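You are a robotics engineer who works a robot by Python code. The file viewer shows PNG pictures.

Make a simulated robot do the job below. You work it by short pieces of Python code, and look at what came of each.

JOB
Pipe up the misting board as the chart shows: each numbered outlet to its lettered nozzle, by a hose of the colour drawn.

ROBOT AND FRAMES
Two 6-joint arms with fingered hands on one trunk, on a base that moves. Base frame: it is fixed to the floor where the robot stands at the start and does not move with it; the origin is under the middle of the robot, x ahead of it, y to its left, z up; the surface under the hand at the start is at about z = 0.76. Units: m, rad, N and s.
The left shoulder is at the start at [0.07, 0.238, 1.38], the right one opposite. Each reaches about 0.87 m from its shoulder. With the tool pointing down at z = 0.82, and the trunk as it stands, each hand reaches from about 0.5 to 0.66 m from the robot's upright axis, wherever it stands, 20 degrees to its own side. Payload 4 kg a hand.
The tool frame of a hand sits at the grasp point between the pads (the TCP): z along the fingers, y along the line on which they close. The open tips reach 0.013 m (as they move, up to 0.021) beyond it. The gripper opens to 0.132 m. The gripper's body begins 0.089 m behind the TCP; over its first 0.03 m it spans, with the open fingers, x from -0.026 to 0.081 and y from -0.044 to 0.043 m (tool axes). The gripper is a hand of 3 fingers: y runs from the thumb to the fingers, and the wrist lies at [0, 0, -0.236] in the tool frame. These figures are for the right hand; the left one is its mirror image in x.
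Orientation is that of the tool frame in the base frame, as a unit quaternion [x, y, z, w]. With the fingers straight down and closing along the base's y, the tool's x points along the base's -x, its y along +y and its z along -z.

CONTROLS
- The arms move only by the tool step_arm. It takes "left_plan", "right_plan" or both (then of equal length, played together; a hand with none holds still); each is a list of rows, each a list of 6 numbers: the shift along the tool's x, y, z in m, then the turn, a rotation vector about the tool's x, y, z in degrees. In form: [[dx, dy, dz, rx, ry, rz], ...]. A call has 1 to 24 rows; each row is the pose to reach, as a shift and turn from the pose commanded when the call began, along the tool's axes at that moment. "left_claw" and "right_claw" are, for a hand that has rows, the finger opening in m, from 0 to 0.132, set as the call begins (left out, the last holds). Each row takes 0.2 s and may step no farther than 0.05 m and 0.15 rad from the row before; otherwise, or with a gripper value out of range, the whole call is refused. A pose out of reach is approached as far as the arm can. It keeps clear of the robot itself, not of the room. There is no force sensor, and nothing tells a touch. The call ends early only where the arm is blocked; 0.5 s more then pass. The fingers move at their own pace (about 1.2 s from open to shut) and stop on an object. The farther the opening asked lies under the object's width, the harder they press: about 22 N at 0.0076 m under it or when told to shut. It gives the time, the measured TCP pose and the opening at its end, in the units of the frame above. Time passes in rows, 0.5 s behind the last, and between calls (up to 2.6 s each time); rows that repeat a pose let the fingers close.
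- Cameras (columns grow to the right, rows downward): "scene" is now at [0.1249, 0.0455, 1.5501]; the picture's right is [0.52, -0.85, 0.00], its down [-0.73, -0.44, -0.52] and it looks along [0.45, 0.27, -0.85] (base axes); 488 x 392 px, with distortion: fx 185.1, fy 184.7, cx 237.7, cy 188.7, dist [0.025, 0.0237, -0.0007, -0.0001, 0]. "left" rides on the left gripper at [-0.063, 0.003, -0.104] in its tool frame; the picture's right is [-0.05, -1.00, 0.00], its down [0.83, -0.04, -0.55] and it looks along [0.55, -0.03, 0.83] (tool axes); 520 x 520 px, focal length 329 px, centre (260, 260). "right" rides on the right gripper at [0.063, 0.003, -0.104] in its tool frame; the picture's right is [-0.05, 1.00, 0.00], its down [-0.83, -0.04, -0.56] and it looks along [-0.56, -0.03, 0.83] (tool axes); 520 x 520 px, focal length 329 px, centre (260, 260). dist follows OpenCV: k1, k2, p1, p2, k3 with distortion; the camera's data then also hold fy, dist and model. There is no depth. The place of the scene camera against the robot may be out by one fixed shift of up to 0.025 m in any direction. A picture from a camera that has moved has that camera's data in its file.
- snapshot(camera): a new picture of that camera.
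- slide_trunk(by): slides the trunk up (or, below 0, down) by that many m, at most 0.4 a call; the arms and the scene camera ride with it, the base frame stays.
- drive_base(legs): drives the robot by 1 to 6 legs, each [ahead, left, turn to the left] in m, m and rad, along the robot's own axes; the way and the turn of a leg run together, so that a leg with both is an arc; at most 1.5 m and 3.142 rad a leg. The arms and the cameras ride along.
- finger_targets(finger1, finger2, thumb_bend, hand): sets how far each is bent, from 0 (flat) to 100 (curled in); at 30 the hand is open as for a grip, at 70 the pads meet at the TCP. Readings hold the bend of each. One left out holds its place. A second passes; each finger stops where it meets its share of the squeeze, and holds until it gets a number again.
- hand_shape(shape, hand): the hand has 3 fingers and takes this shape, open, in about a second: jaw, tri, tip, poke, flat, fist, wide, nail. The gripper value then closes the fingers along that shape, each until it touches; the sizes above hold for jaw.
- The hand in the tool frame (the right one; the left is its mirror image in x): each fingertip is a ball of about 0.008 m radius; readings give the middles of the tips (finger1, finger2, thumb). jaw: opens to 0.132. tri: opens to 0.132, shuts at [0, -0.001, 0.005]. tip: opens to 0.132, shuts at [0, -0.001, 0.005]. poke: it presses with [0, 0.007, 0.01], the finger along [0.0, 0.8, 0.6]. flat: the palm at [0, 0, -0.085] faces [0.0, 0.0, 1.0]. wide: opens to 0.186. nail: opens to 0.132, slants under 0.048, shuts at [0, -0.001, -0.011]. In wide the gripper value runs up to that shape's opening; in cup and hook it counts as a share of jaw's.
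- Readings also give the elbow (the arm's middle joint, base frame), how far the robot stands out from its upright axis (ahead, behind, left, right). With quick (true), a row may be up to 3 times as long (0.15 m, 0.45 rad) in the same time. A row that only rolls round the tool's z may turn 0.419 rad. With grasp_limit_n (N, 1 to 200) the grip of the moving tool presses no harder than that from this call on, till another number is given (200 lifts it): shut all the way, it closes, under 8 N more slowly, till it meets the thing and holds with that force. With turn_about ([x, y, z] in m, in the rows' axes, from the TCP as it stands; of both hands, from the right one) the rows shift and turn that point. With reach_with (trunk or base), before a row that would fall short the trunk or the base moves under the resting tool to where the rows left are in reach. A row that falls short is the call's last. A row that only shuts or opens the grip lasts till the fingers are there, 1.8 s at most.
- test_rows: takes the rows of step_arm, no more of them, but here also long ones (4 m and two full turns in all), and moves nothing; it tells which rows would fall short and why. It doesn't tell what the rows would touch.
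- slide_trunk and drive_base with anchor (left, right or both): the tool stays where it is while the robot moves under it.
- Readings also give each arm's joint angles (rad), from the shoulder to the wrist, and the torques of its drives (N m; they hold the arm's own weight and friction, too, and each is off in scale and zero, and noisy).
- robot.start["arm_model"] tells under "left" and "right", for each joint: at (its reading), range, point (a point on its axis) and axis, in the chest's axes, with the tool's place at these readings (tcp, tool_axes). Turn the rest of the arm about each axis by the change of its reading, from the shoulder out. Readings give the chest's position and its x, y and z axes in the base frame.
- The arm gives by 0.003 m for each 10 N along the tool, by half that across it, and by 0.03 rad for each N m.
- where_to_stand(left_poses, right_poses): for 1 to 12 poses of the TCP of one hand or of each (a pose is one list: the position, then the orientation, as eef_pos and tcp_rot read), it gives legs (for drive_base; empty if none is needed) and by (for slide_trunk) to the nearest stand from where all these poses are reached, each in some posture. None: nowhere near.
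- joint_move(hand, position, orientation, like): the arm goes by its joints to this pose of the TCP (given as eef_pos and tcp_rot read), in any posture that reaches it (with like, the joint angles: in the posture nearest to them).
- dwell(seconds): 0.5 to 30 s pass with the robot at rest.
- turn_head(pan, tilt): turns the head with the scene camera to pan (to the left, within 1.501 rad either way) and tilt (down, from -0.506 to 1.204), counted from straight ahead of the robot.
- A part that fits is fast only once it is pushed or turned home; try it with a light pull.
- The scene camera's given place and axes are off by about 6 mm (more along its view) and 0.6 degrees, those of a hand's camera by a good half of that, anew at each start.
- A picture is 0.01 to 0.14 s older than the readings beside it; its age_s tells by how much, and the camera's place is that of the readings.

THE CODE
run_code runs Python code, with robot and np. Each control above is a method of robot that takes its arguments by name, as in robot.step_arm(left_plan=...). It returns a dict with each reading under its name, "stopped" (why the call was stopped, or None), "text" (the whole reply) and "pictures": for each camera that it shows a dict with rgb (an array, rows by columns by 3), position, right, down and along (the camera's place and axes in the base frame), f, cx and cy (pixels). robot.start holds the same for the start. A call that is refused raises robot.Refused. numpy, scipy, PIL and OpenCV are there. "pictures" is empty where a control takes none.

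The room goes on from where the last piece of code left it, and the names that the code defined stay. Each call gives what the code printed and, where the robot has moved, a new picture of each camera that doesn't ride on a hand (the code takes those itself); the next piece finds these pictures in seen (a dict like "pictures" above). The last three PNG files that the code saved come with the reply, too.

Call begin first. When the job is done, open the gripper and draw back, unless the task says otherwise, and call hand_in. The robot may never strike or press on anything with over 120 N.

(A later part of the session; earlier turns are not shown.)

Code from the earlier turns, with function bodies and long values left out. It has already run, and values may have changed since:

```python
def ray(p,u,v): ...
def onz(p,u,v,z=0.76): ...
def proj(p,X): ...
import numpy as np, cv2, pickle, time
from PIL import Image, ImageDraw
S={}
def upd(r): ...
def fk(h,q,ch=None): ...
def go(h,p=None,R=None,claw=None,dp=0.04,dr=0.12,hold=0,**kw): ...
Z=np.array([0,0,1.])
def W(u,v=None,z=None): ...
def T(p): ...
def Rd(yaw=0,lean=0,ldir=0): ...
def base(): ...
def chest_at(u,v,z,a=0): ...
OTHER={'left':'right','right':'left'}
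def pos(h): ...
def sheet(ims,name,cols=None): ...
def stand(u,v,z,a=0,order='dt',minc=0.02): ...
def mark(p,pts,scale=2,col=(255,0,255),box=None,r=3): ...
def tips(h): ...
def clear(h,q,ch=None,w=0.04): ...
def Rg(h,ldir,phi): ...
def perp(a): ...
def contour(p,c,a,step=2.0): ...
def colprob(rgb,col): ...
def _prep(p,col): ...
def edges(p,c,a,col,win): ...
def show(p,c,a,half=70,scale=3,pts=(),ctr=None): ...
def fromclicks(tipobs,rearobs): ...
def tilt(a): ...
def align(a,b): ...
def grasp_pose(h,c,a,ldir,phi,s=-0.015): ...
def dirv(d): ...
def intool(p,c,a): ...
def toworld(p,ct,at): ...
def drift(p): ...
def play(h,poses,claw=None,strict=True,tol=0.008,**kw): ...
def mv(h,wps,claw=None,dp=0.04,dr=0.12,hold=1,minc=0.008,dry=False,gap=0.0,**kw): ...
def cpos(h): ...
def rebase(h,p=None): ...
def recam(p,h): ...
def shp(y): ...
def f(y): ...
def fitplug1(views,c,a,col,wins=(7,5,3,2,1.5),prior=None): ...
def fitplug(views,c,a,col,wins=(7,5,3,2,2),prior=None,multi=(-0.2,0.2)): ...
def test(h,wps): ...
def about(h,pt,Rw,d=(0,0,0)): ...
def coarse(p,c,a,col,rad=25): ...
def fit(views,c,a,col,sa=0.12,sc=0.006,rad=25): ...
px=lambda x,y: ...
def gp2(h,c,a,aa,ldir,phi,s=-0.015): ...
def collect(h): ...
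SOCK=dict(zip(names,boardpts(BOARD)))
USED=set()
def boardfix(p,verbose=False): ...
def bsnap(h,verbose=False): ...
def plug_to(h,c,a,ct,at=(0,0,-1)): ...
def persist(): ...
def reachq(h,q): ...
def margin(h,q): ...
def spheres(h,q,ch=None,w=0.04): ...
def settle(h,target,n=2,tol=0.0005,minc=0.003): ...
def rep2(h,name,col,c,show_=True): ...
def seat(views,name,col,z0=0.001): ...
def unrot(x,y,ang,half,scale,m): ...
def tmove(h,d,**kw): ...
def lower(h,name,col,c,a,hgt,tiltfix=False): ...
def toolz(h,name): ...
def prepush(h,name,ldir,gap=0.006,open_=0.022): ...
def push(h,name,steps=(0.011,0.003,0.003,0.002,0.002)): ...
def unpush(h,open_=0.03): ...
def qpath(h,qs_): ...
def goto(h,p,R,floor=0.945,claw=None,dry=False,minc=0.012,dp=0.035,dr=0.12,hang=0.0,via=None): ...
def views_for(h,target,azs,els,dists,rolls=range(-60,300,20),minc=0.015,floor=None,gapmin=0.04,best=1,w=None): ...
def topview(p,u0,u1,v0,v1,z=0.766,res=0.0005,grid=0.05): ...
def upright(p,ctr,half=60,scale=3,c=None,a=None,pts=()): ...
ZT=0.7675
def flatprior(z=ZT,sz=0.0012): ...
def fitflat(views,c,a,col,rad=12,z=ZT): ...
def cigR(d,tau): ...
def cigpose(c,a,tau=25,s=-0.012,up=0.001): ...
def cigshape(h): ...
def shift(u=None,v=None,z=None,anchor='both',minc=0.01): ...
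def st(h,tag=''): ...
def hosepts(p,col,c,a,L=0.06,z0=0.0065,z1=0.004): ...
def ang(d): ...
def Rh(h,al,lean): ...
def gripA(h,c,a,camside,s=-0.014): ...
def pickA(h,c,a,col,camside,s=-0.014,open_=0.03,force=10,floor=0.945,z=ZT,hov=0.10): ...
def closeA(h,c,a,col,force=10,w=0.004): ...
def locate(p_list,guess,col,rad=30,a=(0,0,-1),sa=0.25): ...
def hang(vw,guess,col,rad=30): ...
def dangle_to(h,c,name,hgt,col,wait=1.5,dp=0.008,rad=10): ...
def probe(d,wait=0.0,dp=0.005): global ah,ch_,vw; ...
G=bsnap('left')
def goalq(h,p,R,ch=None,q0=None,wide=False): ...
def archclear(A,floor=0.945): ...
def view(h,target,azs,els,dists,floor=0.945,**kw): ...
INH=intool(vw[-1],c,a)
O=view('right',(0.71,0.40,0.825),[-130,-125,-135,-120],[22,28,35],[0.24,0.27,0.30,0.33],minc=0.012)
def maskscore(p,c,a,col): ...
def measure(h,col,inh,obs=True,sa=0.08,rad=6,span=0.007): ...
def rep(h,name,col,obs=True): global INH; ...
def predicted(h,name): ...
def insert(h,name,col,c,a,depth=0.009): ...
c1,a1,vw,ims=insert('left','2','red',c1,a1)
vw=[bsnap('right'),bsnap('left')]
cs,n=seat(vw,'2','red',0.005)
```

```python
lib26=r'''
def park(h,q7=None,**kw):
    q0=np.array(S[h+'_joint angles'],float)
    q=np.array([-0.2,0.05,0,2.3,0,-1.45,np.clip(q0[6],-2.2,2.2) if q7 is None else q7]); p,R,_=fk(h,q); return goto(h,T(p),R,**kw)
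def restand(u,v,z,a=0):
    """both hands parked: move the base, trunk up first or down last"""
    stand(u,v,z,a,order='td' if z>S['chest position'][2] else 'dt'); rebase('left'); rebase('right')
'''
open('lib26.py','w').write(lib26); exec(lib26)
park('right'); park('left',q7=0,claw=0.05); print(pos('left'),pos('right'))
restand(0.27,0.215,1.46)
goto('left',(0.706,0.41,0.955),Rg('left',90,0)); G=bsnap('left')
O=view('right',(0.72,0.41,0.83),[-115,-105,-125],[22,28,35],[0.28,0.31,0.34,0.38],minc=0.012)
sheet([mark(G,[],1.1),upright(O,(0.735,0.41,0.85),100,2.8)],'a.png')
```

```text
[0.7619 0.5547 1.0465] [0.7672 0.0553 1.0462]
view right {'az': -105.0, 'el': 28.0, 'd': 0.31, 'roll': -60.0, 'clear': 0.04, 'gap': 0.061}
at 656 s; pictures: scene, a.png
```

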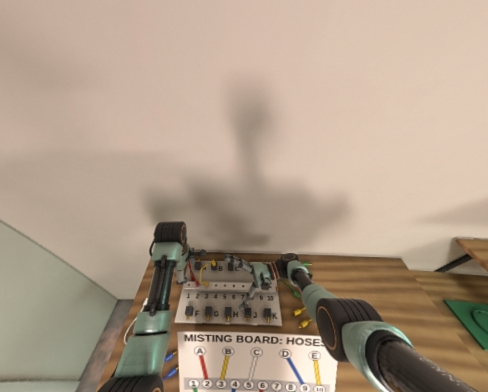

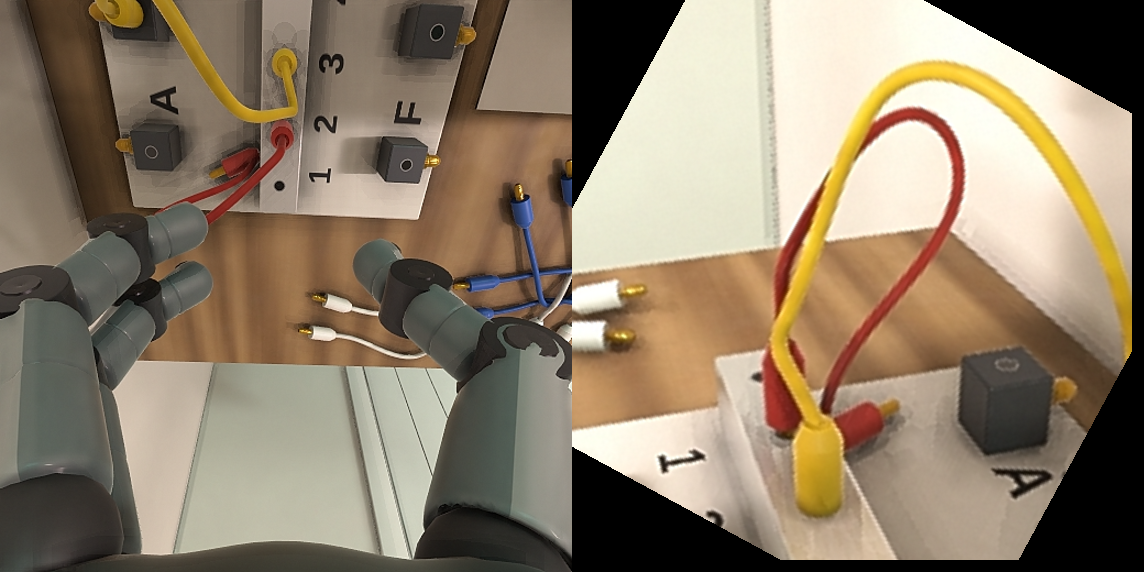

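```python
def prepush2(h,name,ldir,gap=0.006,open_=0.026,hi=0.05):
    R=Rg(h,ldir,0); tcp=SOCK[name]+[0,0,gap+0.028+0.007]-T(R@np.array([0,0.004,0.0047]))
    mv(h,[(tcp+[0,0,hi],R),(tcp+[0,0,0.002],R)],dp=0.012,dr=0.08,hold=2,minc=0.003,claw=open_); e=settle(h,tcp)
    upd(robot.finger_targets(finger1=71,finger2=71,thumb_bend=71,hand=h)); print('tips',(np.array(S[h+'_fingertips'])[:,1:]*1000).round().ravel())
prepush2('left','2',90,gap=0.0046,hi=0.09)
G=push('left','2',steps=(0.010,0.003,0.003,0.002,0.002)); O=bsnap('right')
unpush('left',0.03)
mv('left',[(cpos('left')+[0,0,0.04],None)],dp=0.008,hold=2,minc=0.003)
vw=[bsnap('right'),bsnap('left')]
for v_ in (vw,vw[:1],vw[1:]): cs,n=seat(v_,'2','red'); print(((cs-SOCK['2'])*1000).round(1),n)
sheet([upright(O,SOCK['2']+[0,0,0.02],40,5),upright(vw[0],(0.735,0.41,0.85),100,2),show(vw[1],cs,-Z,133,1.5)],'a.png')
```

```text
left err 0.0000 margin 0.07 clear 0.035 chart armgap 0.020 q [ 0.06 -0.15  0.    1.42 -0.15 -1.48  0.01]
Traceback (most recent call last):
  File "code126", line 6, in <module>
    prepush2('left','2',90,gap=0.0046,hi=0.09)
    ~~~~~~~~^^^^^^^^^^^^^^^^^^^^^^^^^^^^^^^^^^
  File "code126", line 4, in prepush2
    mv(h,[(tcp+[0,0,hi],R),(tcp+[0,0,0.002],R)],dp=0.012,dr=0.08,hold=2,minc=0.003,claw=open_); e=settle(h,tcp)
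    ~~^^^^^^^^^^^^^^^^^^^^^^^^^^^^^^^^^^^^^^^^^^^^^^^^^^^^^^^^^^^^^^^^^^^^^^^^^^^^^^^^^^^^^^^^
Stop: plan refused
at 656 s; pictures: none, as the robot has not moved
```

```python
shift(v=0.18,anchor='left')
prepush2('left','2',90,gap=0.0046,hi=0.09)
G=push('left','2',steps=(0.010,0.003,0.003,0.002,0.002)); O=bsnap('right')
unpush('left',0.03)
mv('left',[(cpos('left')+[0,0,0.04],None)],dp=0.008,hold=2,minc=0.003)
vw=[bsnap('right'),bsnap('left')]
for v_ in (vw,vw[:1],vw[1:]): cs,n=seat(v_,'2','red'); print(((cs-SOCK['2'])*1000).round(1),n)
sheet([upright(O,SOCK['2']+[0,0,0.02],40,5),upright(vw[0],(0.735,0.41,0.85),100,2),show(vw[1],cs,-Z,133,1.5)],'a.png')
```

```text
tips [ 7.  4.  7.  4. -8.  4.]
tool [-2.8 -0.2 36.7] defl [0.9 0.1 2.3] tq 6.13 4.05 [ 7.  4.  7.  4. -8.  4.]
tool [-2.6 -0.3 35.2] defl [1.1 0.1 3.8] tq 5.4 3.02 [ 6.  3.  7.  4. -8.  4.]
tool [-2.8 -0.3 32. ] defl [0.8 0.1 3.6] tq 6.02 3.51 [ 6.  4.  7.  4. -7.  4.]
tool [-2.8 -0.2 30.9] defl [0.9 0.2 4.5] tq 4.96 2.74 [ 6.  4.  7.  4. -7.  4.]
tool [-2.6 -0.2 29.7] defl [1.  0.2 5.3] tq 4.02 2.51 [ 5.  3.  6.  3. -8.  2.]
[ 0.3  0.1 -0.4] [14, 20]
[ 0.1 -0.  -0.4] [15]
[ 0.3  0.1 -0.2] [21]
at 673 s; pictures: scene, a.png
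```

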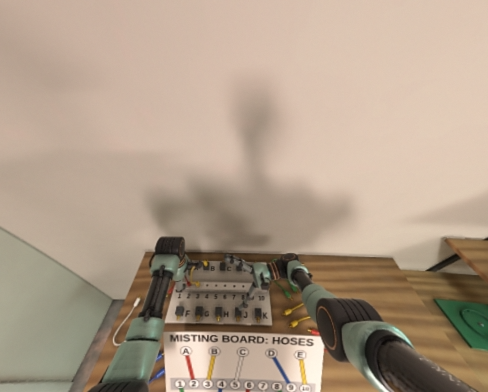

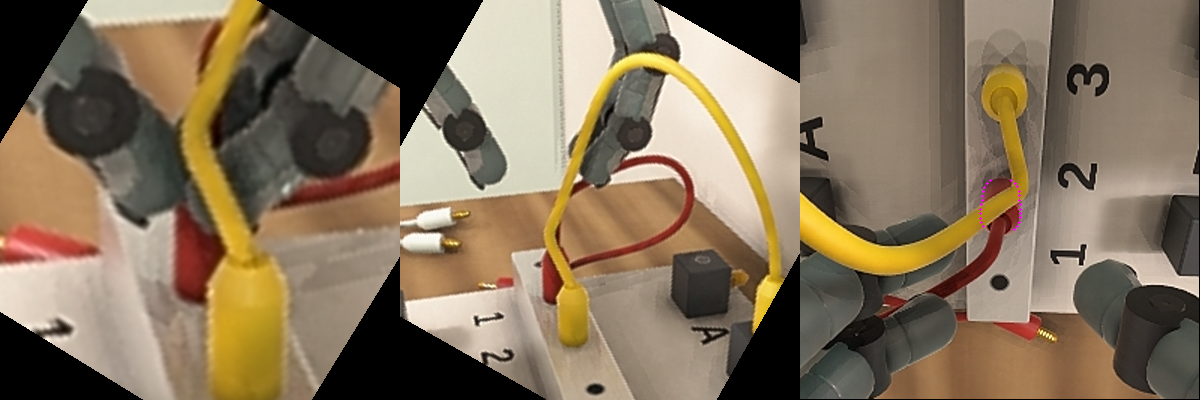

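```python
USED.add('2'); persist()
mv('left',[(cpos('left')+[0,0.02,0.07],None)],dp=0.015,claw=0.09)
A1=view('left',(0.71,0.48,0.77),[180,150,120,210],[80,70],[0.24,0.28])
topview(A1,0.62,0.86,0.36,0.62,res=0.0004).save('a.png')
```

```text
view left {'az': 180.0, 'el': 80.0, 'd': 0.24, 'roll': 180.0, 'clear': 0.058, 'gap': 0.169}
at 679 s; pictures: scene, a.png
```

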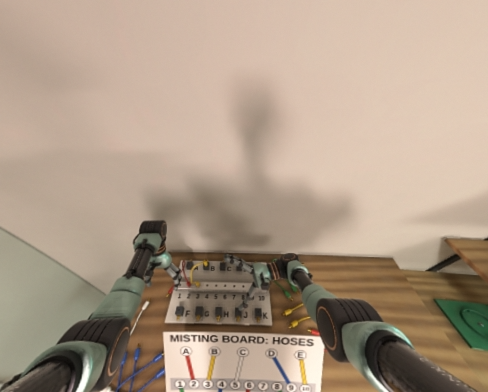

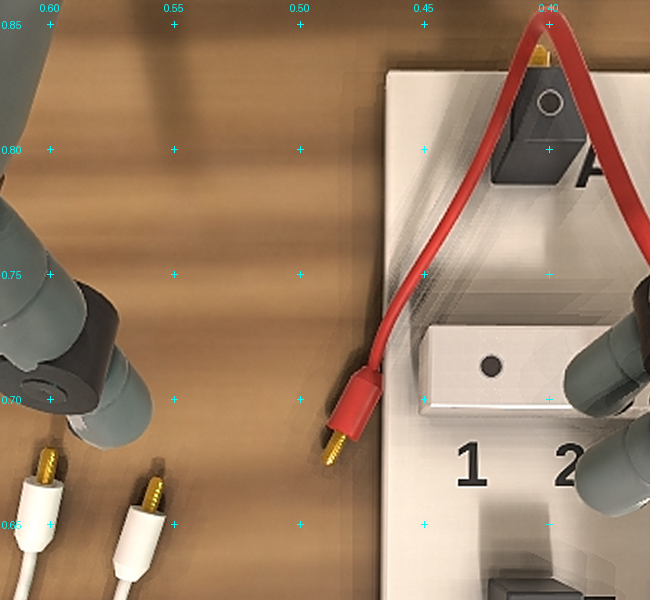

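```python
A2=view('left',(0.70,0.478,0.78),[70,90,50,110],[40,50],[0.2,0.24])
tipA=T(onz(A1,*proj(A1,W(0.6735,0.4885,0.766))[0],0.763)); o,d=ray(A1,*proj(A1,W(0.712,0.470,0.766))[0])
best=None
for z in np.arange(0.767,0.80,0.002):
    r_=T(o+d*(z-o[2])/d[2]); a_=(tipA-r_)/np.linalg.norm(tipA-r_); c_=tipA-0.0138*a_; s_=maskscore(A2,c_,a_,'red')
    if best is None or s_>best[0]: best=(s_,c_,a_)
c,a,info=fit([A1,A2],best[1],best[2],'red',sa=0.2,rad=0); print(c,a,tilt(a),info,c+0.0138*a,c-0.015*a)
sheet([show(A1,c,a,50,4),upright(A2,c,100,2.5,c,a)],'a.png')
```

```text
view left {'az': 70.0, 'el': 40.0, 'd': 0.2, 'roll': 180.0, 'clear': 0.087, 'gap': 0.276}
[0.6871 0.4837 0.766 ] [-0.8866  0.4625  0.0013] (np.float64(90.1), np.float64(152.0)) {'n': [64, 71], 'med': 0.29, 'score': 106.8, 'sh': array([-0.2, -0.1,  0. , -0.2,  0. ,  0.2])} [0.6749 0.4901 0.766 ] [0.7004 0.4768 0.766 ]
at 692 s; pictures: scene, a.png
```

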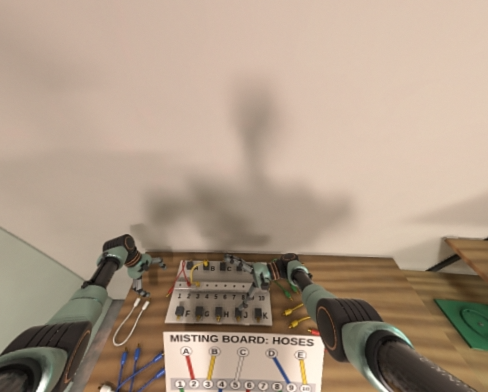

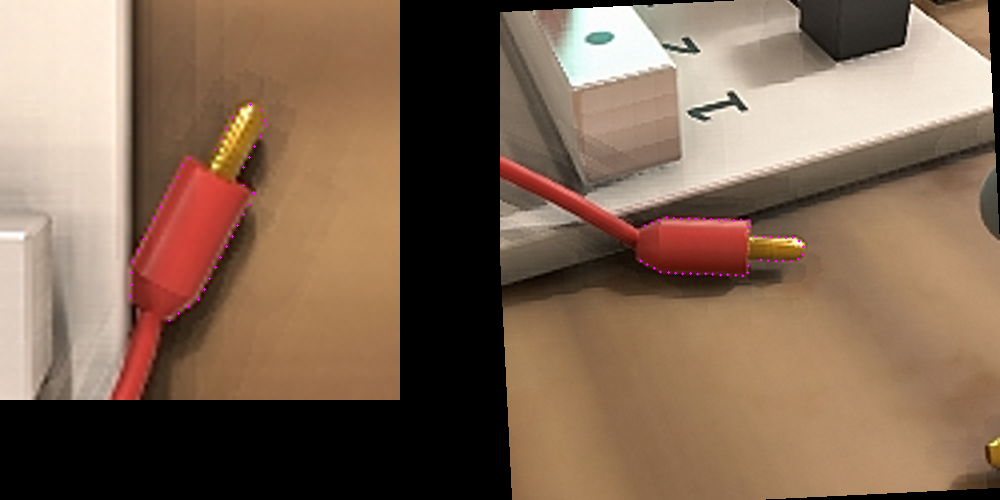

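```python
R=Rg('left',0,0); tipoff=T(R@np.array([0,0.066,0.005])); st0=np.array([0.748,0.433,0.787])
goto('left',st0-tipoff+[0,0,0.14],R,claw=0.116)
upd(robot.finger_targets(thumb_bend=100,hand='left')); upd(robot.dwell(seconds=1)); print(S['left_fingertips'])
mv('left',[(st0-tipoff+[0,0,0.06],R)],dp=0.015,hold=1); G0=bsnap('left')
mv('left',[(st0-tipoff,R)],dp=0.01,hold=1); G1=bsnap('left')
mv('left',[(st0-tipoff+[0,0.035,0],R),(st0-tipoff+[-0.005,0.075,-0.006],R)],dp=0.008,hold=2)
mv('left',[(st0-tipoff+[-0.005,0.055,0.0],R)],dp=0.008,hold=1); G2=bsnap('left')
sheet([mark(p,[],0.9) for p in (G0,G1,G2)],'a.png')
```

```text
[[-0.0114, 0.0663, 0.0056], [0.013, 0.0661, 0.0059], [-0.0003, 0.0277, -0.0347]]
at 715 s; pictures: scene, a.png
```

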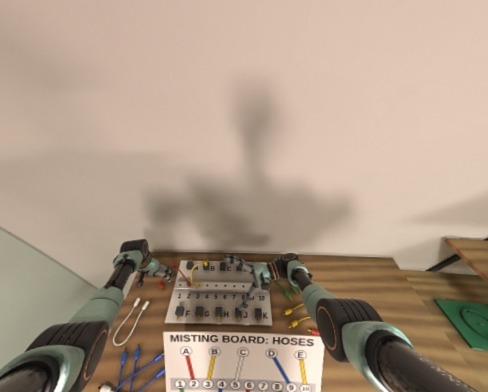

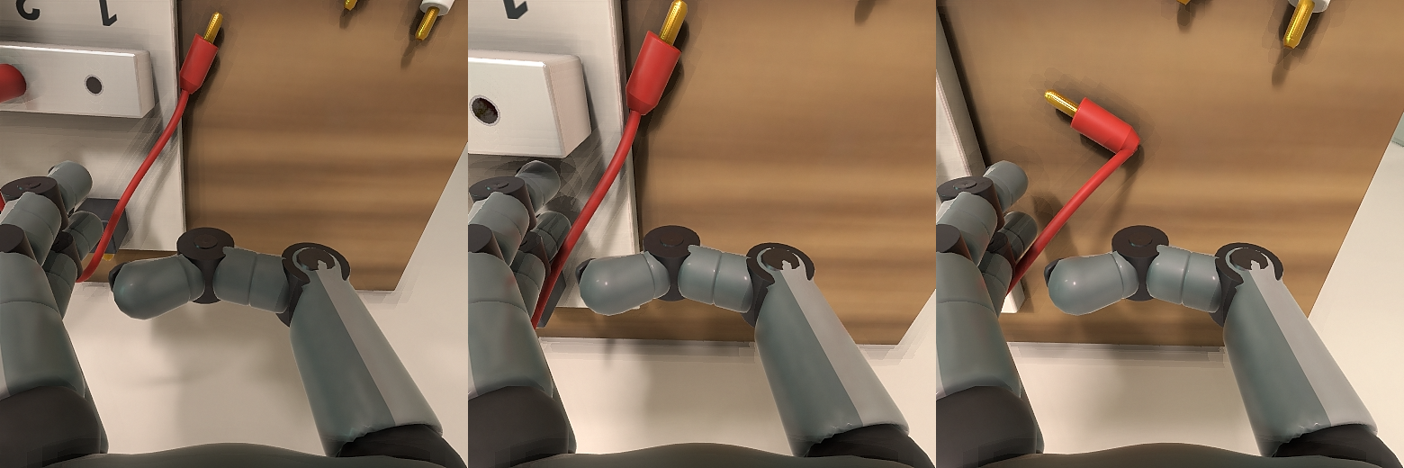

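```python
r_=T(onz(G2,(1135-936)/0.9,142/0.9,ZT)); t_=T(onz(G2,(1045-936)/0.9,93/0.9,ZT)); a=(t_-r_)/np.linalg.norm(t_-r_)
c,a,info=fitflat([G2],t_-0.0138*a,a,'red'); print(c,a,ang(a),info)
mv('left',[(cpos('left')+[0,0,0.12],None)],dp=0.012,hold=1)
upd(robot.hand_shape(shape='jaw',hand='left')); G=bsnap('left')
topview(G,0.62,0.86,0.36,0.62,res=0.0006).save('a.png')
c,a,info=fitflat([G],c,a,'red'); print(c,a,ang(a),info)
```

```text
[0.7082 0.516  0.767 ] [-0.4922 -0.8705 -0.0031] -119.4862897895882 {'n': [122], 'med': 0.1, 'score': 101.3, 'sh': array([-0. , -0.1, -0. ])}
[0.7161 0.5073 0.7675] [-0.4922 -0.8705 -0.    ] -119.48628978842817 {'n': [0], 'med': 0.0, 'score': 1.0, 'sh': array([0., 0., 0.])}
at 718 s; pictures: scene, a.png
```

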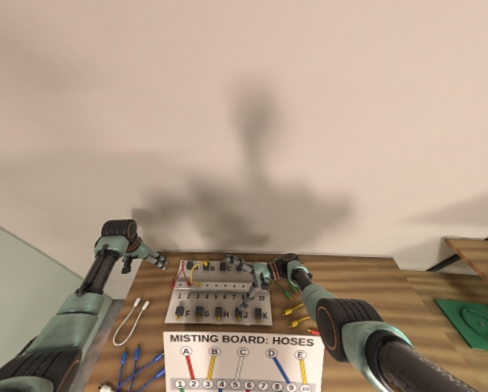

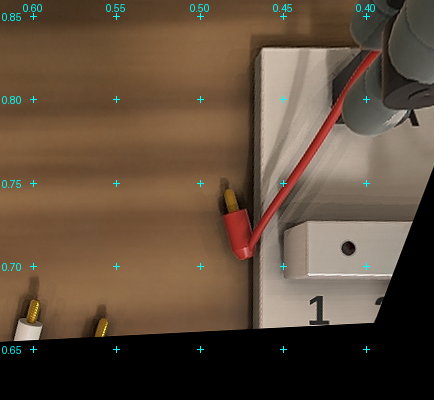

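```python
c,a,info=fitflat([G],(0.7335,0.4795,0.7665),(0.97,0.22,0),'red',z=0.7665); print(c,a,ang(a),info)
rear=c-0.028*a; R=Rg('left',180,0)
goto('left',(0.755,0.54,0.90),R,claw=0.12)
upd(robot.finger_targets(finger1=100,finger2=100,hand='left')); upd(robot.dwell(seconds=1)); ft=np.array(S['left_fingertips']); print(ft)
th=T(R@np.array([0,ft[2][1],ft[2][2]])); G=bsnap('left'); off=T(G['tool'][0])-cpos('left'); print(off)
def tp(x): return (np.array(x)-th-off,R)
p0=np.array([rear[0]+0.056,0.474,0.7695])
mv('left',[tp(p0+[0,0,0.05]),tp(p0+[0,0,0.012])],dp=0.015,hold=1); G0=bsnap('left')
arc=[tp(p0)]+[tp(np.r_[(rear+r*dirv(an))[:2],0.7695]) for r,an in ((0.047,3),(0.040,3),(0.036,10),(0.035,25),(0.035,40),(0.035,55),(0.035,68))]
mv('left',arc,dp=0.005,hold=1); G1=bsnap('left')
mv('left',[(cpos('left')+[0.012,0,0.002],None),(cpos('left')+[0.012,0,0.10],None)],dp=0.012,hold=1); G2=bsnap('left')
sheet([mark(p,[],0.9) for p in (G0,G1,G2)],'a.png')
```

```text
[0.7324 0.4798 0.7669] [0.96   0.2801 0.0058] 16.26500229799731 {'n': [65], 'med': 0.25, 'score': 52.3, 'sh': array([0. , 0.2, 0.1])}
[[-0.0115 -0.0162 -0.0146]
 [ 0.0115 -0.0159 -0.0139]
 [ 0.0002 -0.0687  0.0048]]
[-0.0005  0.0012 -0.0001]
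at 735 s; pictures: scene, a.png
```

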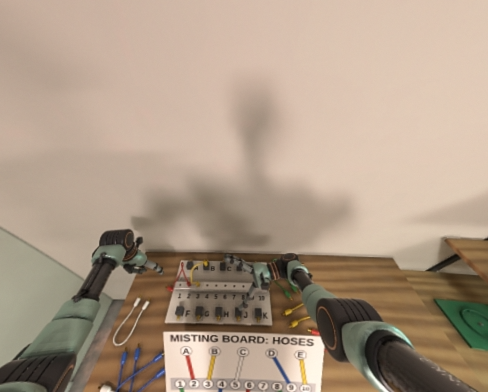

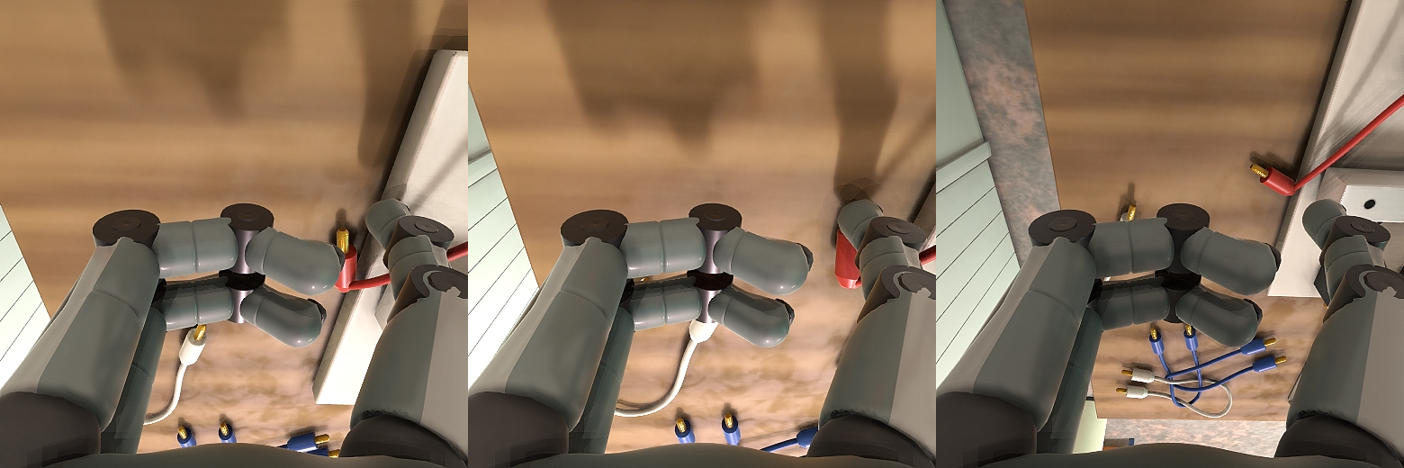

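```python
r_=T(onz(G2,(1294-936)/0.9,190/0.9,ZT)); t_=T(onz(G2,(1251-936)/0.9,166/0.9,ZT)); a=(t_-r_)/np.linalg.norm(t_-r_)
c,a,info=fitflat([G2],t_-0.0138*a,a,'red',z=0.7667); print(c,a,ang(a),info,'rear',c-0.028*a)
n_=np.cross(Z,a)
for s in (-0.012,-0.014):
    g=c+s*a; print(s,'thumb on right',g-0.019*n_,' fingers on right',g-0.019*n_-0.012*a,g-0.019*n_+0.012*a)
topview(G2,0.64,0.80,0.40,0.56,res=0.0004).save('a.png')
```

```text
[0.709  0.4936 0.7667] [0.4693 0.8824 0.0332] 61.99615862044683 {'n': [55], 'med': 0.26, 'score': 46.5, 'sh': array([-0.1,  0. ,  0. ])} rear [0.6958 0.4689 0.7658]
-0.012 thumb on right [0.7201 0.4741 0.7663]  fingers on right [0.7145 0.4635 0.7659] [0.7257 0.4847 0.7667]
-0.014 thumb on right [0.7191 0.4724 0.7663]  fingers on right [0.7135 0.4618 0.7659] [0.7248 0.483  0.7667]
at 735 s; pictures: a.png
```

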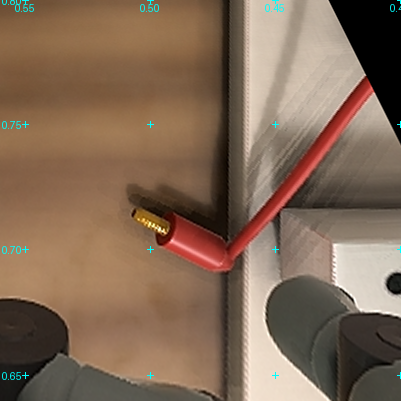

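```python
upd(robot.hand_shape(shape='jaw',hand='left'))
g,R=gripA('left',c,a,'pin',-0.0135); print(goalq('left',W(g),R))
shift(z=1.42,anchor=None) if goalq('left',W(g),R) is None else None
c,a,G,im=pickA('left',c,a,'red','pin',s=-0.0135,open_=0.022,hov=0.12,z=0.7667)
im2=show(G,c,a,90,2,pts=[T(t) for t in tips('left')])
c,a,G1=closeA('left',c,a,'red',force=6); INH=intool(G1,c,a)
mv('left',[(cpos('left')+[0,0.012,0.008],None),(cpos('left')+[0.01,0.025,0.06],None)],dp=0.008,hold=1); G2=bsnap('left'); c,a,info=fit([G2],*toworld(G2,*INH),'red',rad=0); print(intool(G2,c,a),info)
sheet([im,im2,show(G2,c,a,90,2),mark(G2,[],360/520)],'a.png')
```

```text
[ 0.1644  0.1237  0.      1.0325  0.1313 -1.2004  2.5755]
plug [0.7091 0.4939 0.7668] [ 0.466   0.8848 -0.0011] {'n': [81], 'med': 0.36, 'score': 60.7, 'sh': array([ 0.,  0., -0.])}
at plug (array([ 0.0036, -0.0011,  0.0065]), array([-1.    , -0.0064,  0.005 ])) ball z 0.0081
tips [-12.  13.   4.  12.  14.   5.   1. -12.   3.] (array([-0.0042,  0.0018,  0.022 ]), array([-0.995 ,  0.059 ,  0.0802])) 17.9
(array([-0.0037,  0.0016,  0.0254]), array([-0.972 ,  0.0838,  0.2197])) {'n': [46], 'med': 0.63, 'score': 23.4, 'sh': array([-0.,  0., -0.])}
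at 748 s; pictures: scene, a.png
```

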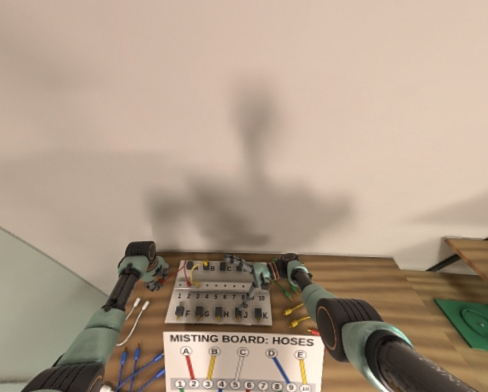

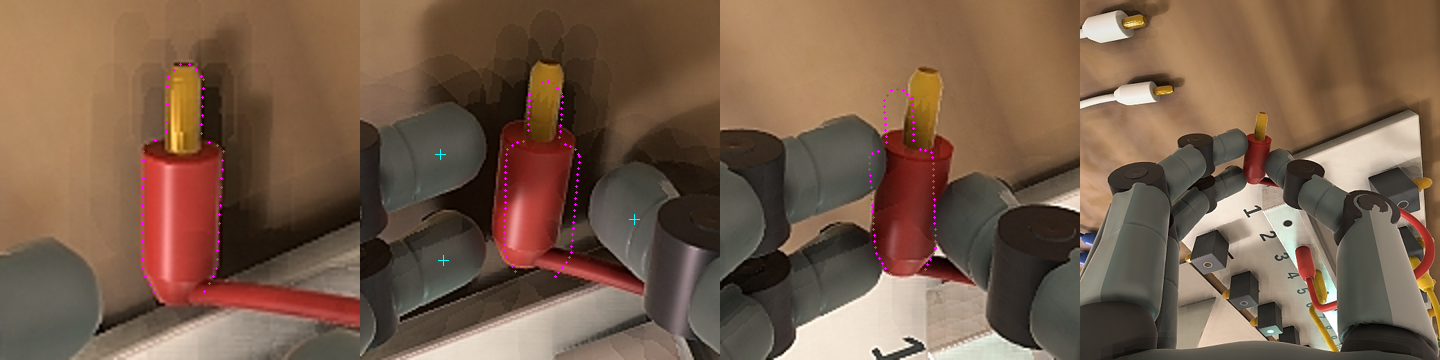

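```python
def inhand(G,ct,at,col,rad=12,sa=0.12):
    """own camera only; depth held at the fingertips' level"""
    c,a=toworld(G,np.array(ct,float),np.array(at,float)/np.linalg.norm(at)); d=c-T(G['position']); d/=np.linalg.norm(d); c0=c.copy(); a0=a.copy()
    if rad: c,_=coarse(G,c,a,col,rad)
    c,a,info=fitplug1([G],c,a,col,(5,4,3,2,2),lambda cc,aa:np.r_[(aa-a0)/sa*0.7,(cc-c0)@d/0.0002,(cc-c0)/0.006]); return c,a,info
c,a,info=inhand(G2,(-0.016,-0.001,0.0055),(-1,-0.07,0),'red'); INH=intool(G2,c,a); print(INH,info,S['left_fingertips'])
for al in (-60,-75):
  for lean in (68,):
    R=Rg('left',al,lean); aa=T(R@INH[1]); t=SOCK['A']-0.0138*aa-T(R@INH[0]); q=goalq('left',W(t),R)
    print(al,lean,t,tilt(aa),q if q is None else (q.round(2),{k:round(float(v),3) for k,v in clear('left',q,None,0.012).items()}))
    for bu,cz in((0.30,1.42),(0.30,1.38)):
        ch=chest_at(bu,0.25,cz); q=goalq('left',W(t),R,ch); print('  ',bu,cz,q if q is None else (q.round(2),{k:round(float(v),3) for k,v in clear('left',q,ch,0.012).items()}))
show(G2,c,a,70,3).save('a.png'); print(base(),S['chest position'])
```

```text
(array([-0.0154, -0.0015,  0.0053]), array([-0.9968, -0.0802,  0.0051])) {'n': [99], 'med': 0.63, 'score': 59.1, 'sh': array([ 0. ,  0. , -0.6])} [[-0.0121, 0.0131, 0.0045], [0.0117, 0.0136, 0.0046], [0.0006, -0.0121, 0.0032]]
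-60 68 [0.7952 0.4067 0.8343] (np.float64(22.2), np.float64(108.0)) None
   0.3 1.42 (array([ 0.12,  0.2 ,  0.  ,  0.88,  1.65, -1.07,  2.7 ]), {'chart': 0.126, 'wall': 0.059, 'table': 0.035, 'board': 0.029, 'shelf': 1.003})
   0.3 1.38 (array([ 0.03,  0.23,  0.  ,  1.14,  1.59, -1.06,  2.9 ]), {'chart': 0.133, 'wall': 0.059, 'table': 0.035, 'board': 0.029, 'shelf': 1.003})
-75 68 [0.7935 0.4067 0.8343] (np.float64(22.2), np.float64(93.0)) None
   0.3 1.42 (array([ 0.41,  0.21,  0.  ,  0.44,  1.53, -1.32,  2.49]), {'chart': 0.141, 'wall': 0.048, 'table': 0.035, 'board': 0.041, 'shelf': 1.005})
   0.3 1.38 (array([ 0.24,  0.24,  0.  ,  0.86,  1.52, -1.33,  2.75]), {'chart': 0.132, 'wall': 0.048, 'table': 0.035, 'board': 0.041, 'shelf': 1.005})
[0.2729 0.1751 0.005 ] [0.2175, 0.243, 1.4586]
at 748 s; pictures: a.png
```

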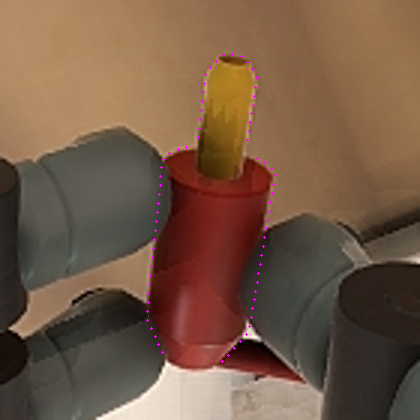

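```python
park('right')
shift(u=0.30,v=0.25,z=1.415,anchor='left')
R=Rg('left',-65,68); aa=T(R@INH[1]); tA=SOCK['A']-0.0138*aa-T(R@INH[0])
goto('left',(0.765,0.48,0.87),Rg('left',-95,40),dp=0.012,dr=0.06) if goto('left',(0.765,0.48,0.87),Rg('left',-95,40),dry=True) else goto('left',(0.765,0.48,0.87),Rg('left',-115,40),dp=0.012,dr=0.06)
G=bsnap('left'); ims=[mark(G,[],0.8)]
goto('left',tA+[0,0.02,0.035],R,dp=0.012,dr=0.06)
O=view('right',SOCK['A']+[0,0,0.03],[-115,-125,-105,-135],[22,28,35],[0.28,0.31,0.34,0.38],minc=0.012)
c1,a1,vw=rep('left','A','red')
sheet(ims+[upright(vw[0],(0.77,0.41,0.86),100,2.08,c1,a1),show(vw[1],c1,a1,130,1.6,pts=[SOCK['A']])],'a.png')
```

```text
ok [ 0.27  0.29  0.    1.12  0.96 -1.59  2.87] [0.0545 0.3353 0.0423 0.0835]
view right {'az': -105.0, 'el': 35.0, 'd': 0.28, 'roll': -40.0, 'clear': 0.026, 'gap': 0.13}
tip [ 1.2 13.8 33. ] tilt 20.0 t-cmd [-0.8 -2.1 -1.3] inh [-14.3  -1.7   9.1] [-1.   -0.08  0.04] tq 8.48 5.49 84.1 -3.0
at 772 s; pictures: scene, a.png
```

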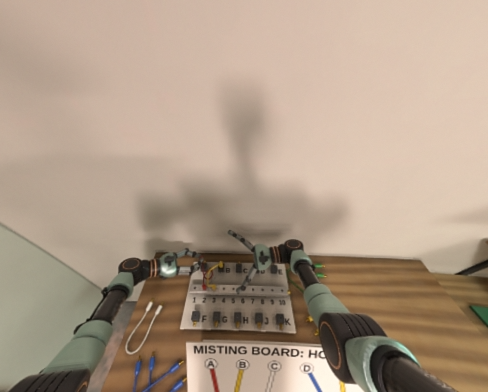

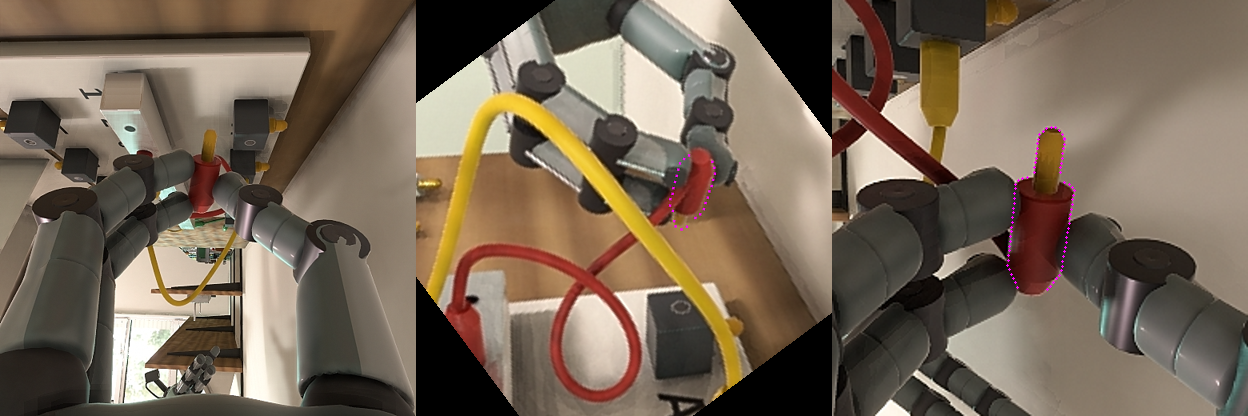

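```python
import inspect,os,glob
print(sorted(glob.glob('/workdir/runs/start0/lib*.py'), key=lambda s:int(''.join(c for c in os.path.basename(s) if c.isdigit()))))
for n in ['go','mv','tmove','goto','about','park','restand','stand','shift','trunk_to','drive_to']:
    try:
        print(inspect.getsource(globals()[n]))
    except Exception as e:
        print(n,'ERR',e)
```

```text
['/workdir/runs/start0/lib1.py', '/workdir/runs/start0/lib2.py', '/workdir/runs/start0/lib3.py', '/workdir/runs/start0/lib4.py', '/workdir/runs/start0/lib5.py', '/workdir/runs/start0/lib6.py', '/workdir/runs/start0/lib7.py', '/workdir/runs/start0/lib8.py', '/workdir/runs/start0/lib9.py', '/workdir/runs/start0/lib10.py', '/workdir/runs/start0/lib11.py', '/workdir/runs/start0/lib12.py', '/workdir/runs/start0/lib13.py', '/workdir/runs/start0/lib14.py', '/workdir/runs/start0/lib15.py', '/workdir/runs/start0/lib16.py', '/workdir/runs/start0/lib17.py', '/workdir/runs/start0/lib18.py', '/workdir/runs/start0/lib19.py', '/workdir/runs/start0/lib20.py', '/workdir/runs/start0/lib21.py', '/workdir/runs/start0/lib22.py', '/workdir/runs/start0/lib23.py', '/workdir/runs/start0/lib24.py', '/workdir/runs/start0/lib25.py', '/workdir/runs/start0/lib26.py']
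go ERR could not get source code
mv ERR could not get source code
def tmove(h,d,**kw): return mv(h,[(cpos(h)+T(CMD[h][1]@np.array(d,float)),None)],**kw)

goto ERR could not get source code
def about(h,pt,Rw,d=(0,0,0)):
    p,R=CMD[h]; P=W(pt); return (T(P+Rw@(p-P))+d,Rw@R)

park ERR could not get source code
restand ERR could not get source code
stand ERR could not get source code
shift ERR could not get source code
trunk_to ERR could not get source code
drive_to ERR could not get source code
at 772 s; pictures: none, as the robot has not moved
```

```python
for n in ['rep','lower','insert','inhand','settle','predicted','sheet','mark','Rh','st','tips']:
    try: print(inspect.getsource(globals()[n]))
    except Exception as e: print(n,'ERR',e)
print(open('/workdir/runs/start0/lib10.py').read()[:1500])
L=bsnap('left'); Rr=bsnap('right')
sheet([Image.fromarray(L['rgb']).resize((780,780)),Image.fromarray(Rr['rgb']).resize((780,780))],'a.png')
print(INH, pos('left'), S['left_joint angles'], S['left_width'], S['left_fingertips'])
```

```text
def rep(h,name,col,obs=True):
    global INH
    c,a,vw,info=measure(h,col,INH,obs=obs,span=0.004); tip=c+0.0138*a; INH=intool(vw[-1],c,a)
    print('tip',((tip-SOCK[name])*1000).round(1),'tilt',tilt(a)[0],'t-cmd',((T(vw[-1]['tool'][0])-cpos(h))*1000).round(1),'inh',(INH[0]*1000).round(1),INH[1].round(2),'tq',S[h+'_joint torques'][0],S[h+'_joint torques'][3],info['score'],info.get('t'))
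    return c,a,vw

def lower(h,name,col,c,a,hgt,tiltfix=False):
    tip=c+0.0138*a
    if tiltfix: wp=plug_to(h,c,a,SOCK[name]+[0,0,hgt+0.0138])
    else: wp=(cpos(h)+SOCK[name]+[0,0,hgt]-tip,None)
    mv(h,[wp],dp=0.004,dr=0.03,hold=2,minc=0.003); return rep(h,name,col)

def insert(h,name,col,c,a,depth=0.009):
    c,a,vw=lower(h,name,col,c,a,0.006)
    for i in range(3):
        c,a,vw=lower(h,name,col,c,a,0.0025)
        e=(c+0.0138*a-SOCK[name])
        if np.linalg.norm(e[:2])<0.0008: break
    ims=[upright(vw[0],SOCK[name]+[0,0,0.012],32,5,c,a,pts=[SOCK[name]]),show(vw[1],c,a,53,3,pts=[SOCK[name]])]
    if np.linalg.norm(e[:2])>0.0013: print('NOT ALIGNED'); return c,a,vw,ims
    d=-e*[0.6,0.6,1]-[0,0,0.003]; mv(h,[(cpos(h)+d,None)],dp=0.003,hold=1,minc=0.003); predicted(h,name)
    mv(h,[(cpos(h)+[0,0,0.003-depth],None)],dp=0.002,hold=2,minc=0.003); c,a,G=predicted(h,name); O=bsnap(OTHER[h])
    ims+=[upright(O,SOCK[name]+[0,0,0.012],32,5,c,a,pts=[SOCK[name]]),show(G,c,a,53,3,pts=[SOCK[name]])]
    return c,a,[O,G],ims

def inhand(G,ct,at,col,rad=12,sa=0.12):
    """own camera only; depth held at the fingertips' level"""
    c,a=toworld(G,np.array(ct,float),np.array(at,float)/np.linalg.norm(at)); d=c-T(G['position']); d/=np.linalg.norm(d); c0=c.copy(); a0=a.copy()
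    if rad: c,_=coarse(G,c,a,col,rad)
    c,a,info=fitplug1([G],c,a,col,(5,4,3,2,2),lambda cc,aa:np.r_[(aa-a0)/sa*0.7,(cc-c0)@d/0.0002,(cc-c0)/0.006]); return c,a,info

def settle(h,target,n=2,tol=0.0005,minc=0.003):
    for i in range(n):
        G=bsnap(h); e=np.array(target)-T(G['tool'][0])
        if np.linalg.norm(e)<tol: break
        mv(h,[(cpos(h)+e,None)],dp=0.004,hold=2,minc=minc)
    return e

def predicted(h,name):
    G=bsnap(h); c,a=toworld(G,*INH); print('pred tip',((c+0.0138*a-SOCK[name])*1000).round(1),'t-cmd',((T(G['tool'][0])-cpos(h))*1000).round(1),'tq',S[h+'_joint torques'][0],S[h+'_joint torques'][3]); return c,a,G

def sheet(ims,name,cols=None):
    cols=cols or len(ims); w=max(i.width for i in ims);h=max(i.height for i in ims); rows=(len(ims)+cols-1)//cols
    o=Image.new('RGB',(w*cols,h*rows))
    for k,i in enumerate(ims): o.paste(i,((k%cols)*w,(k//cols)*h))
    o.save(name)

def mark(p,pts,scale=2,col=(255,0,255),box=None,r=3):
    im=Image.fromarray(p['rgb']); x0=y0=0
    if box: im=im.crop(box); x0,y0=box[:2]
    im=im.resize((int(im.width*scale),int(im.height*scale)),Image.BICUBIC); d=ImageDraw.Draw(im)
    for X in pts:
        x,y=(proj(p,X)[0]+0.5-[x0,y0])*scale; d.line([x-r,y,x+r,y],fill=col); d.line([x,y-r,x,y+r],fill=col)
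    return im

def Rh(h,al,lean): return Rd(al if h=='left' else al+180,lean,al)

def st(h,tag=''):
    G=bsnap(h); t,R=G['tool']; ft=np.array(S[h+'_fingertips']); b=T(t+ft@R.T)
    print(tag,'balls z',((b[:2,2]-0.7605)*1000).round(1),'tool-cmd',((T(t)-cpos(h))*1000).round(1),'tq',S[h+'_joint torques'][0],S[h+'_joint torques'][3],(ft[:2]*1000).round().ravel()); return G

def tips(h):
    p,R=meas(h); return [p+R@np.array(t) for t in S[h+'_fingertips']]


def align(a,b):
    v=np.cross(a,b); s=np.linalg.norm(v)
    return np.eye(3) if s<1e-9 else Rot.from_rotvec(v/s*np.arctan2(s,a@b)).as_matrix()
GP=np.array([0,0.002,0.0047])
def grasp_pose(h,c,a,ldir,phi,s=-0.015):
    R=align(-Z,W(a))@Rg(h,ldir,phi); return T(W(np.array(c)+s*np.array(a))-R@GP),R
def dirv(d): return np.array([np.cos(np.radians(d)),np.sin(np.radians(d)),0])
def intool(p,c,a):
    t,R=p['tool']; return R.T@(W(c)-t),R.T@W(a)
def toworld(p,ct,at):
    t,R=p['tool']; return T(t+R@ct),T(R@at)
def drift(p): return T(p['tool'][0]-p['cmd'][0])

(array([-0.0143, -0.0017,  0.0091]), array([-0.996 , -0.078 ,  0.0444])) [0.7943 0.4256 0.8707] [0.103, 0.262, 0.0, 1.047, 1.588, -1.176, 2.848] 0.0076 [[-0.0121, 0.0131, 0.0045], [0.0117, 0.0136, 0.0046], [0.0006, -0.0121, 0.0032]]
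at 772 s; pictures: a.png
```

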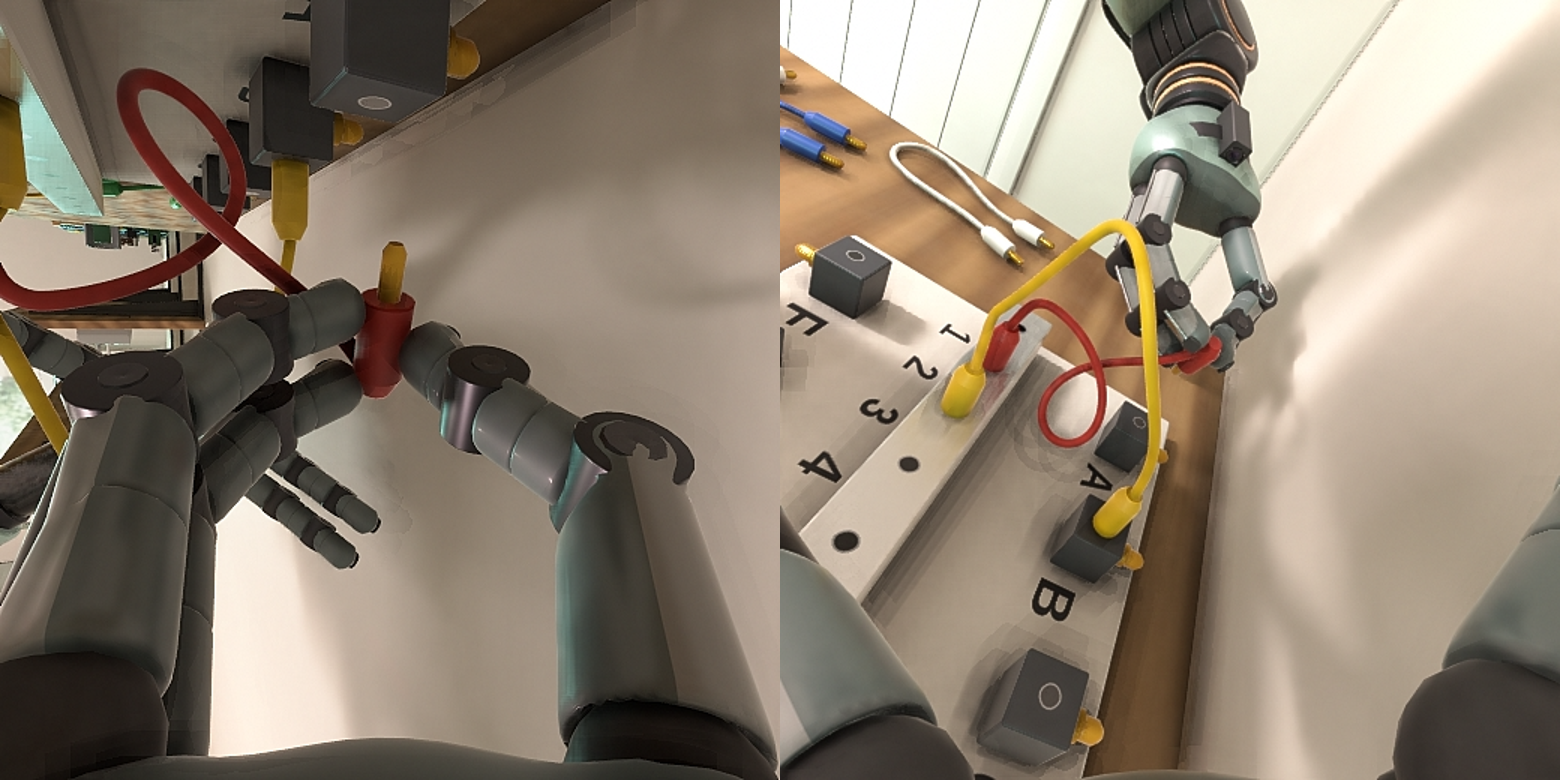

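```python
INH=(np.array([-0.0154,-0.0015,0.0053]),np.array([-0.997,-0.08,0.005]))
c,a,vw,info=measure('left','red',INH,span=0.007); print(info, intool(vw[-1],c,a), ((c+0.0138*a-SOCK['A'])*1000).round(1), tilt(a))
c1,a1=toworld(vw[-1],*INH)
sheet([show(vw[0],c,a,35,6),show(vw[0],c1,a1,35,6),show(vw[1],c,a,70,3),show(vw[1],c1,a1,70,3)],'a.png')
for ln in (72,76,80):
    R=Rg('left',-65,ln); aa=T(R@INH[1]); 
    for hg in (0.004,-0.008):
        tcp=SOCK['A']+[0,0,hg]-0.0138*aa-T(R@INH[0]); q=goalq('left',W(tcp),R)
        print(ln,hg,tilt(aa),None if q is None else (q.round(2),{k:round(v,3) for k,v in clear('left',q,None,0.008).items()}))
```

```text
{'n': [28, 99], 'med': 0.45, 'score': 82.1, 'sh': array([ 0.9, -1.1, -0.1, -0.1,  0. , -0.7]), 't': np.float64(-5.0)} (array([-0.0145, -0.0017,  0.0087]), array([-0.9959, -0.0799,  0.0431])) [ 1.  14.3 33. ] (np.float64(20.1), np.float64(102.0))
72 0.004 (np.float64(18.2), np.float64(100.0)) (array([ 0.22,  0.21,  0.  ,  0.72,  1.69, -1.2 ,  2.6 ]), {'chart': np.float64(0.132), 'wall': np.float64(0.058), 'table': np.float64(0.031), 'board': np.float64(0.033), 'shelf': np.float64(1.007)})
72 -0.008 (np.float64(18.2), np.float64(100.0)) (array([ 0.28,  0.2 ,  0.  ,  0.59,  1.7 , -1.21,  2.51]), {'chart': np.float64(0.13), 'wall': np.float64(0.058), 'table': np.float64(0.019), 'board': np.float64(0.032), 'shelf': np.float64(1.007)})
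76 0.004 (np.float64(14.4), np.float64(96.0)) (array([ 0.29,  0.21,  0.  ,  0.55,  1.77, -1.27,  2.46]), {'chart': np.float64(0.133), 'wall': np.float64(0.059), 'table': np.float64(0.022), 'board': np.float64(0.031), 'shelf': np.float64(1.009)})
76 -0.008 (np.float64(14.4), np.float64(96.0)) None
80 0.004 (np.float64(10.7), np.float64(90.0)) None
80 -0.008 (np.float64(10.7), np.float64(90.0)) None
at 772 s; pictures: a.png
```

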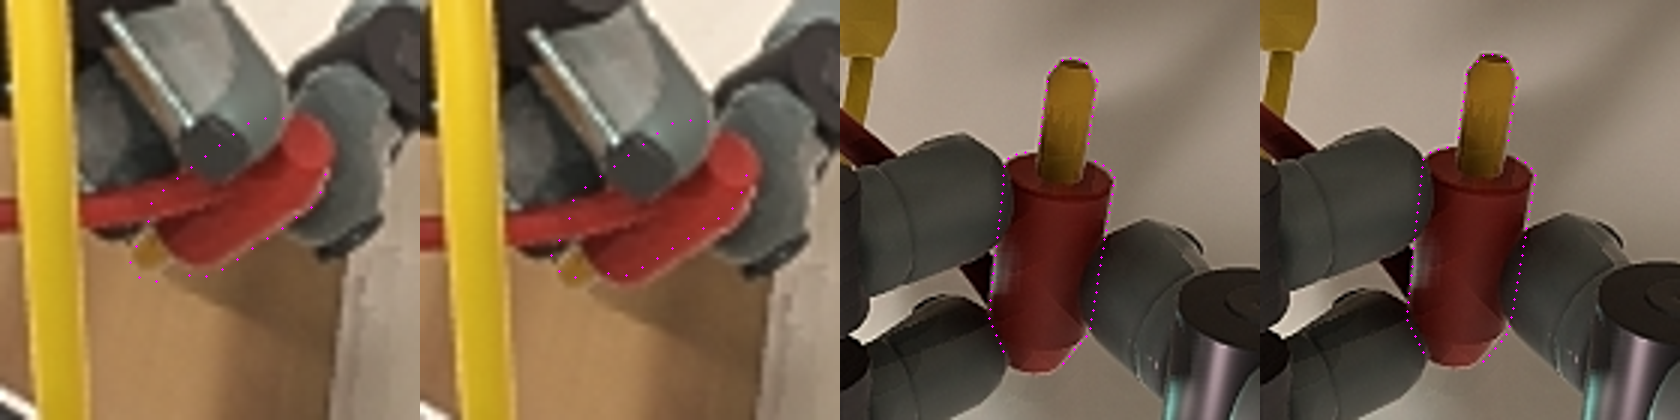

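```python
import time
INH=(np.array([-0.0150,-0.0016,0.007]),np.array([-0.9965,-0.08,0.02]))
R=Rg('left',-65,72); aa=T(R@INH[1]); tcp=SOCK['A']+[0,0,0.007]-0.0138*aa-T(R@INH[0])
mv('left',[(tcp+[0,0,0.012],R),(tcp,R)],dp=0.006,hold=2); settle('left',tcp)
vs=views_for('right',SOCK['A']+[0,0,0.012],[-175,-160,-145,-130],[30,40,50],[0.2,0.24],floor=0.945,best=8)
for v in vs: print({k:(round(float(v[k]),3)) for k in('az','el','d','roll','clear','gap')})
L=bsnap('left'); O=bsnap('right'); c,a=toworld(L,*INH)
sheet([show(O,c,a,35,6,pts=[SOCK['A']]),show(L,c,a,70,3,pts=[SOCK['A']])],'a.png')
```

```text
at 775 s; pictures: scene, a.png
```

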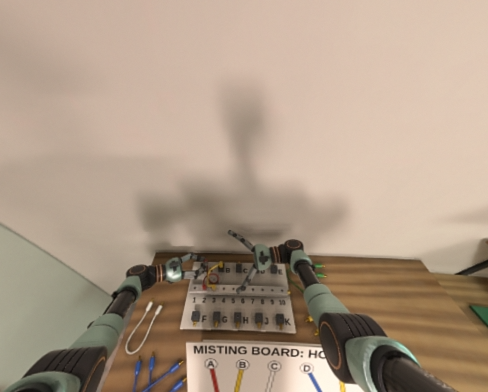

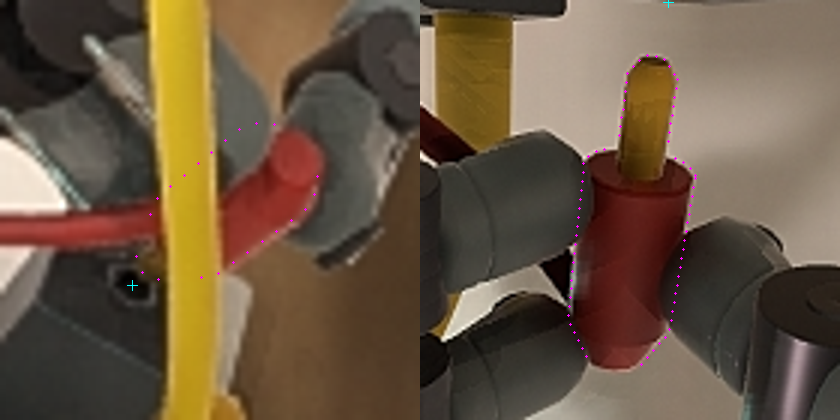

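```python
vs=views_for('right',SOCK['A']+[0,0,0.012],[-140,-130,-120,-110,-90,-85],[25,32,40,50],[0.2,0.24,0.28],floor=0.945,best=80)
for v in vs: print({k:(round(float(v[k]),3)) for k in('az','el','d','roll','clear','gap')})
```

```text
{'az': -110.0, 'el': 40.0, 'd': 0.28, 'roll': -60.0, 'clear': 0.019, 'gap': 0.125}
at 775 s; pictures: none, as the robot has not moved
```

```python
print(pos('right'), mv('right',[(cpos('right')+[-0.03,0.0,0.0],None)],dry=True))
mv('right',[(cpos('right')+[-0.03,0.0,0.0],None)],dp=0.015,hold=2)
O=bsnap('right',True); L=bsnap('left'); c,a=toworld(L,*INH)
sheet([show(O,c,a,35,9,pts=[SOCK['A'],c+0.0138*a,c-0.028*a]),Image.fromarray(O['rgb']).resize((630,630))],'a.png')
```

```text
right err 0.0000 margin 0.18 clear -0.015 chart armgap 0.133 q [ 0.24 -0.08  0.    0.93  1.35 -1.56 -1.02]
[0.7585 0.2924 0.9302] False
right err 0.0000 margin 0.18 clear -0.015 chart armgap 0.133 q [ 0.24 -0.08  0.    0.93  1.35 -1.56 -1.02]
Traceback (most recent call last):
  File "code148", line 2, in <module>
    mv('right',[(cpos('right')+[-0.03,0.0,0.0],None)],dp=0.015,hold=2)
    ~~^^^^^^^^^^^^^^^^^^^^^^^^^^^^^^^^^^^^^^^^^^^^^^^^^^^^^^^^^^^^^^^^
Stop: plan refused
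at 775 s; pictures: none, as the robot has not moved
```

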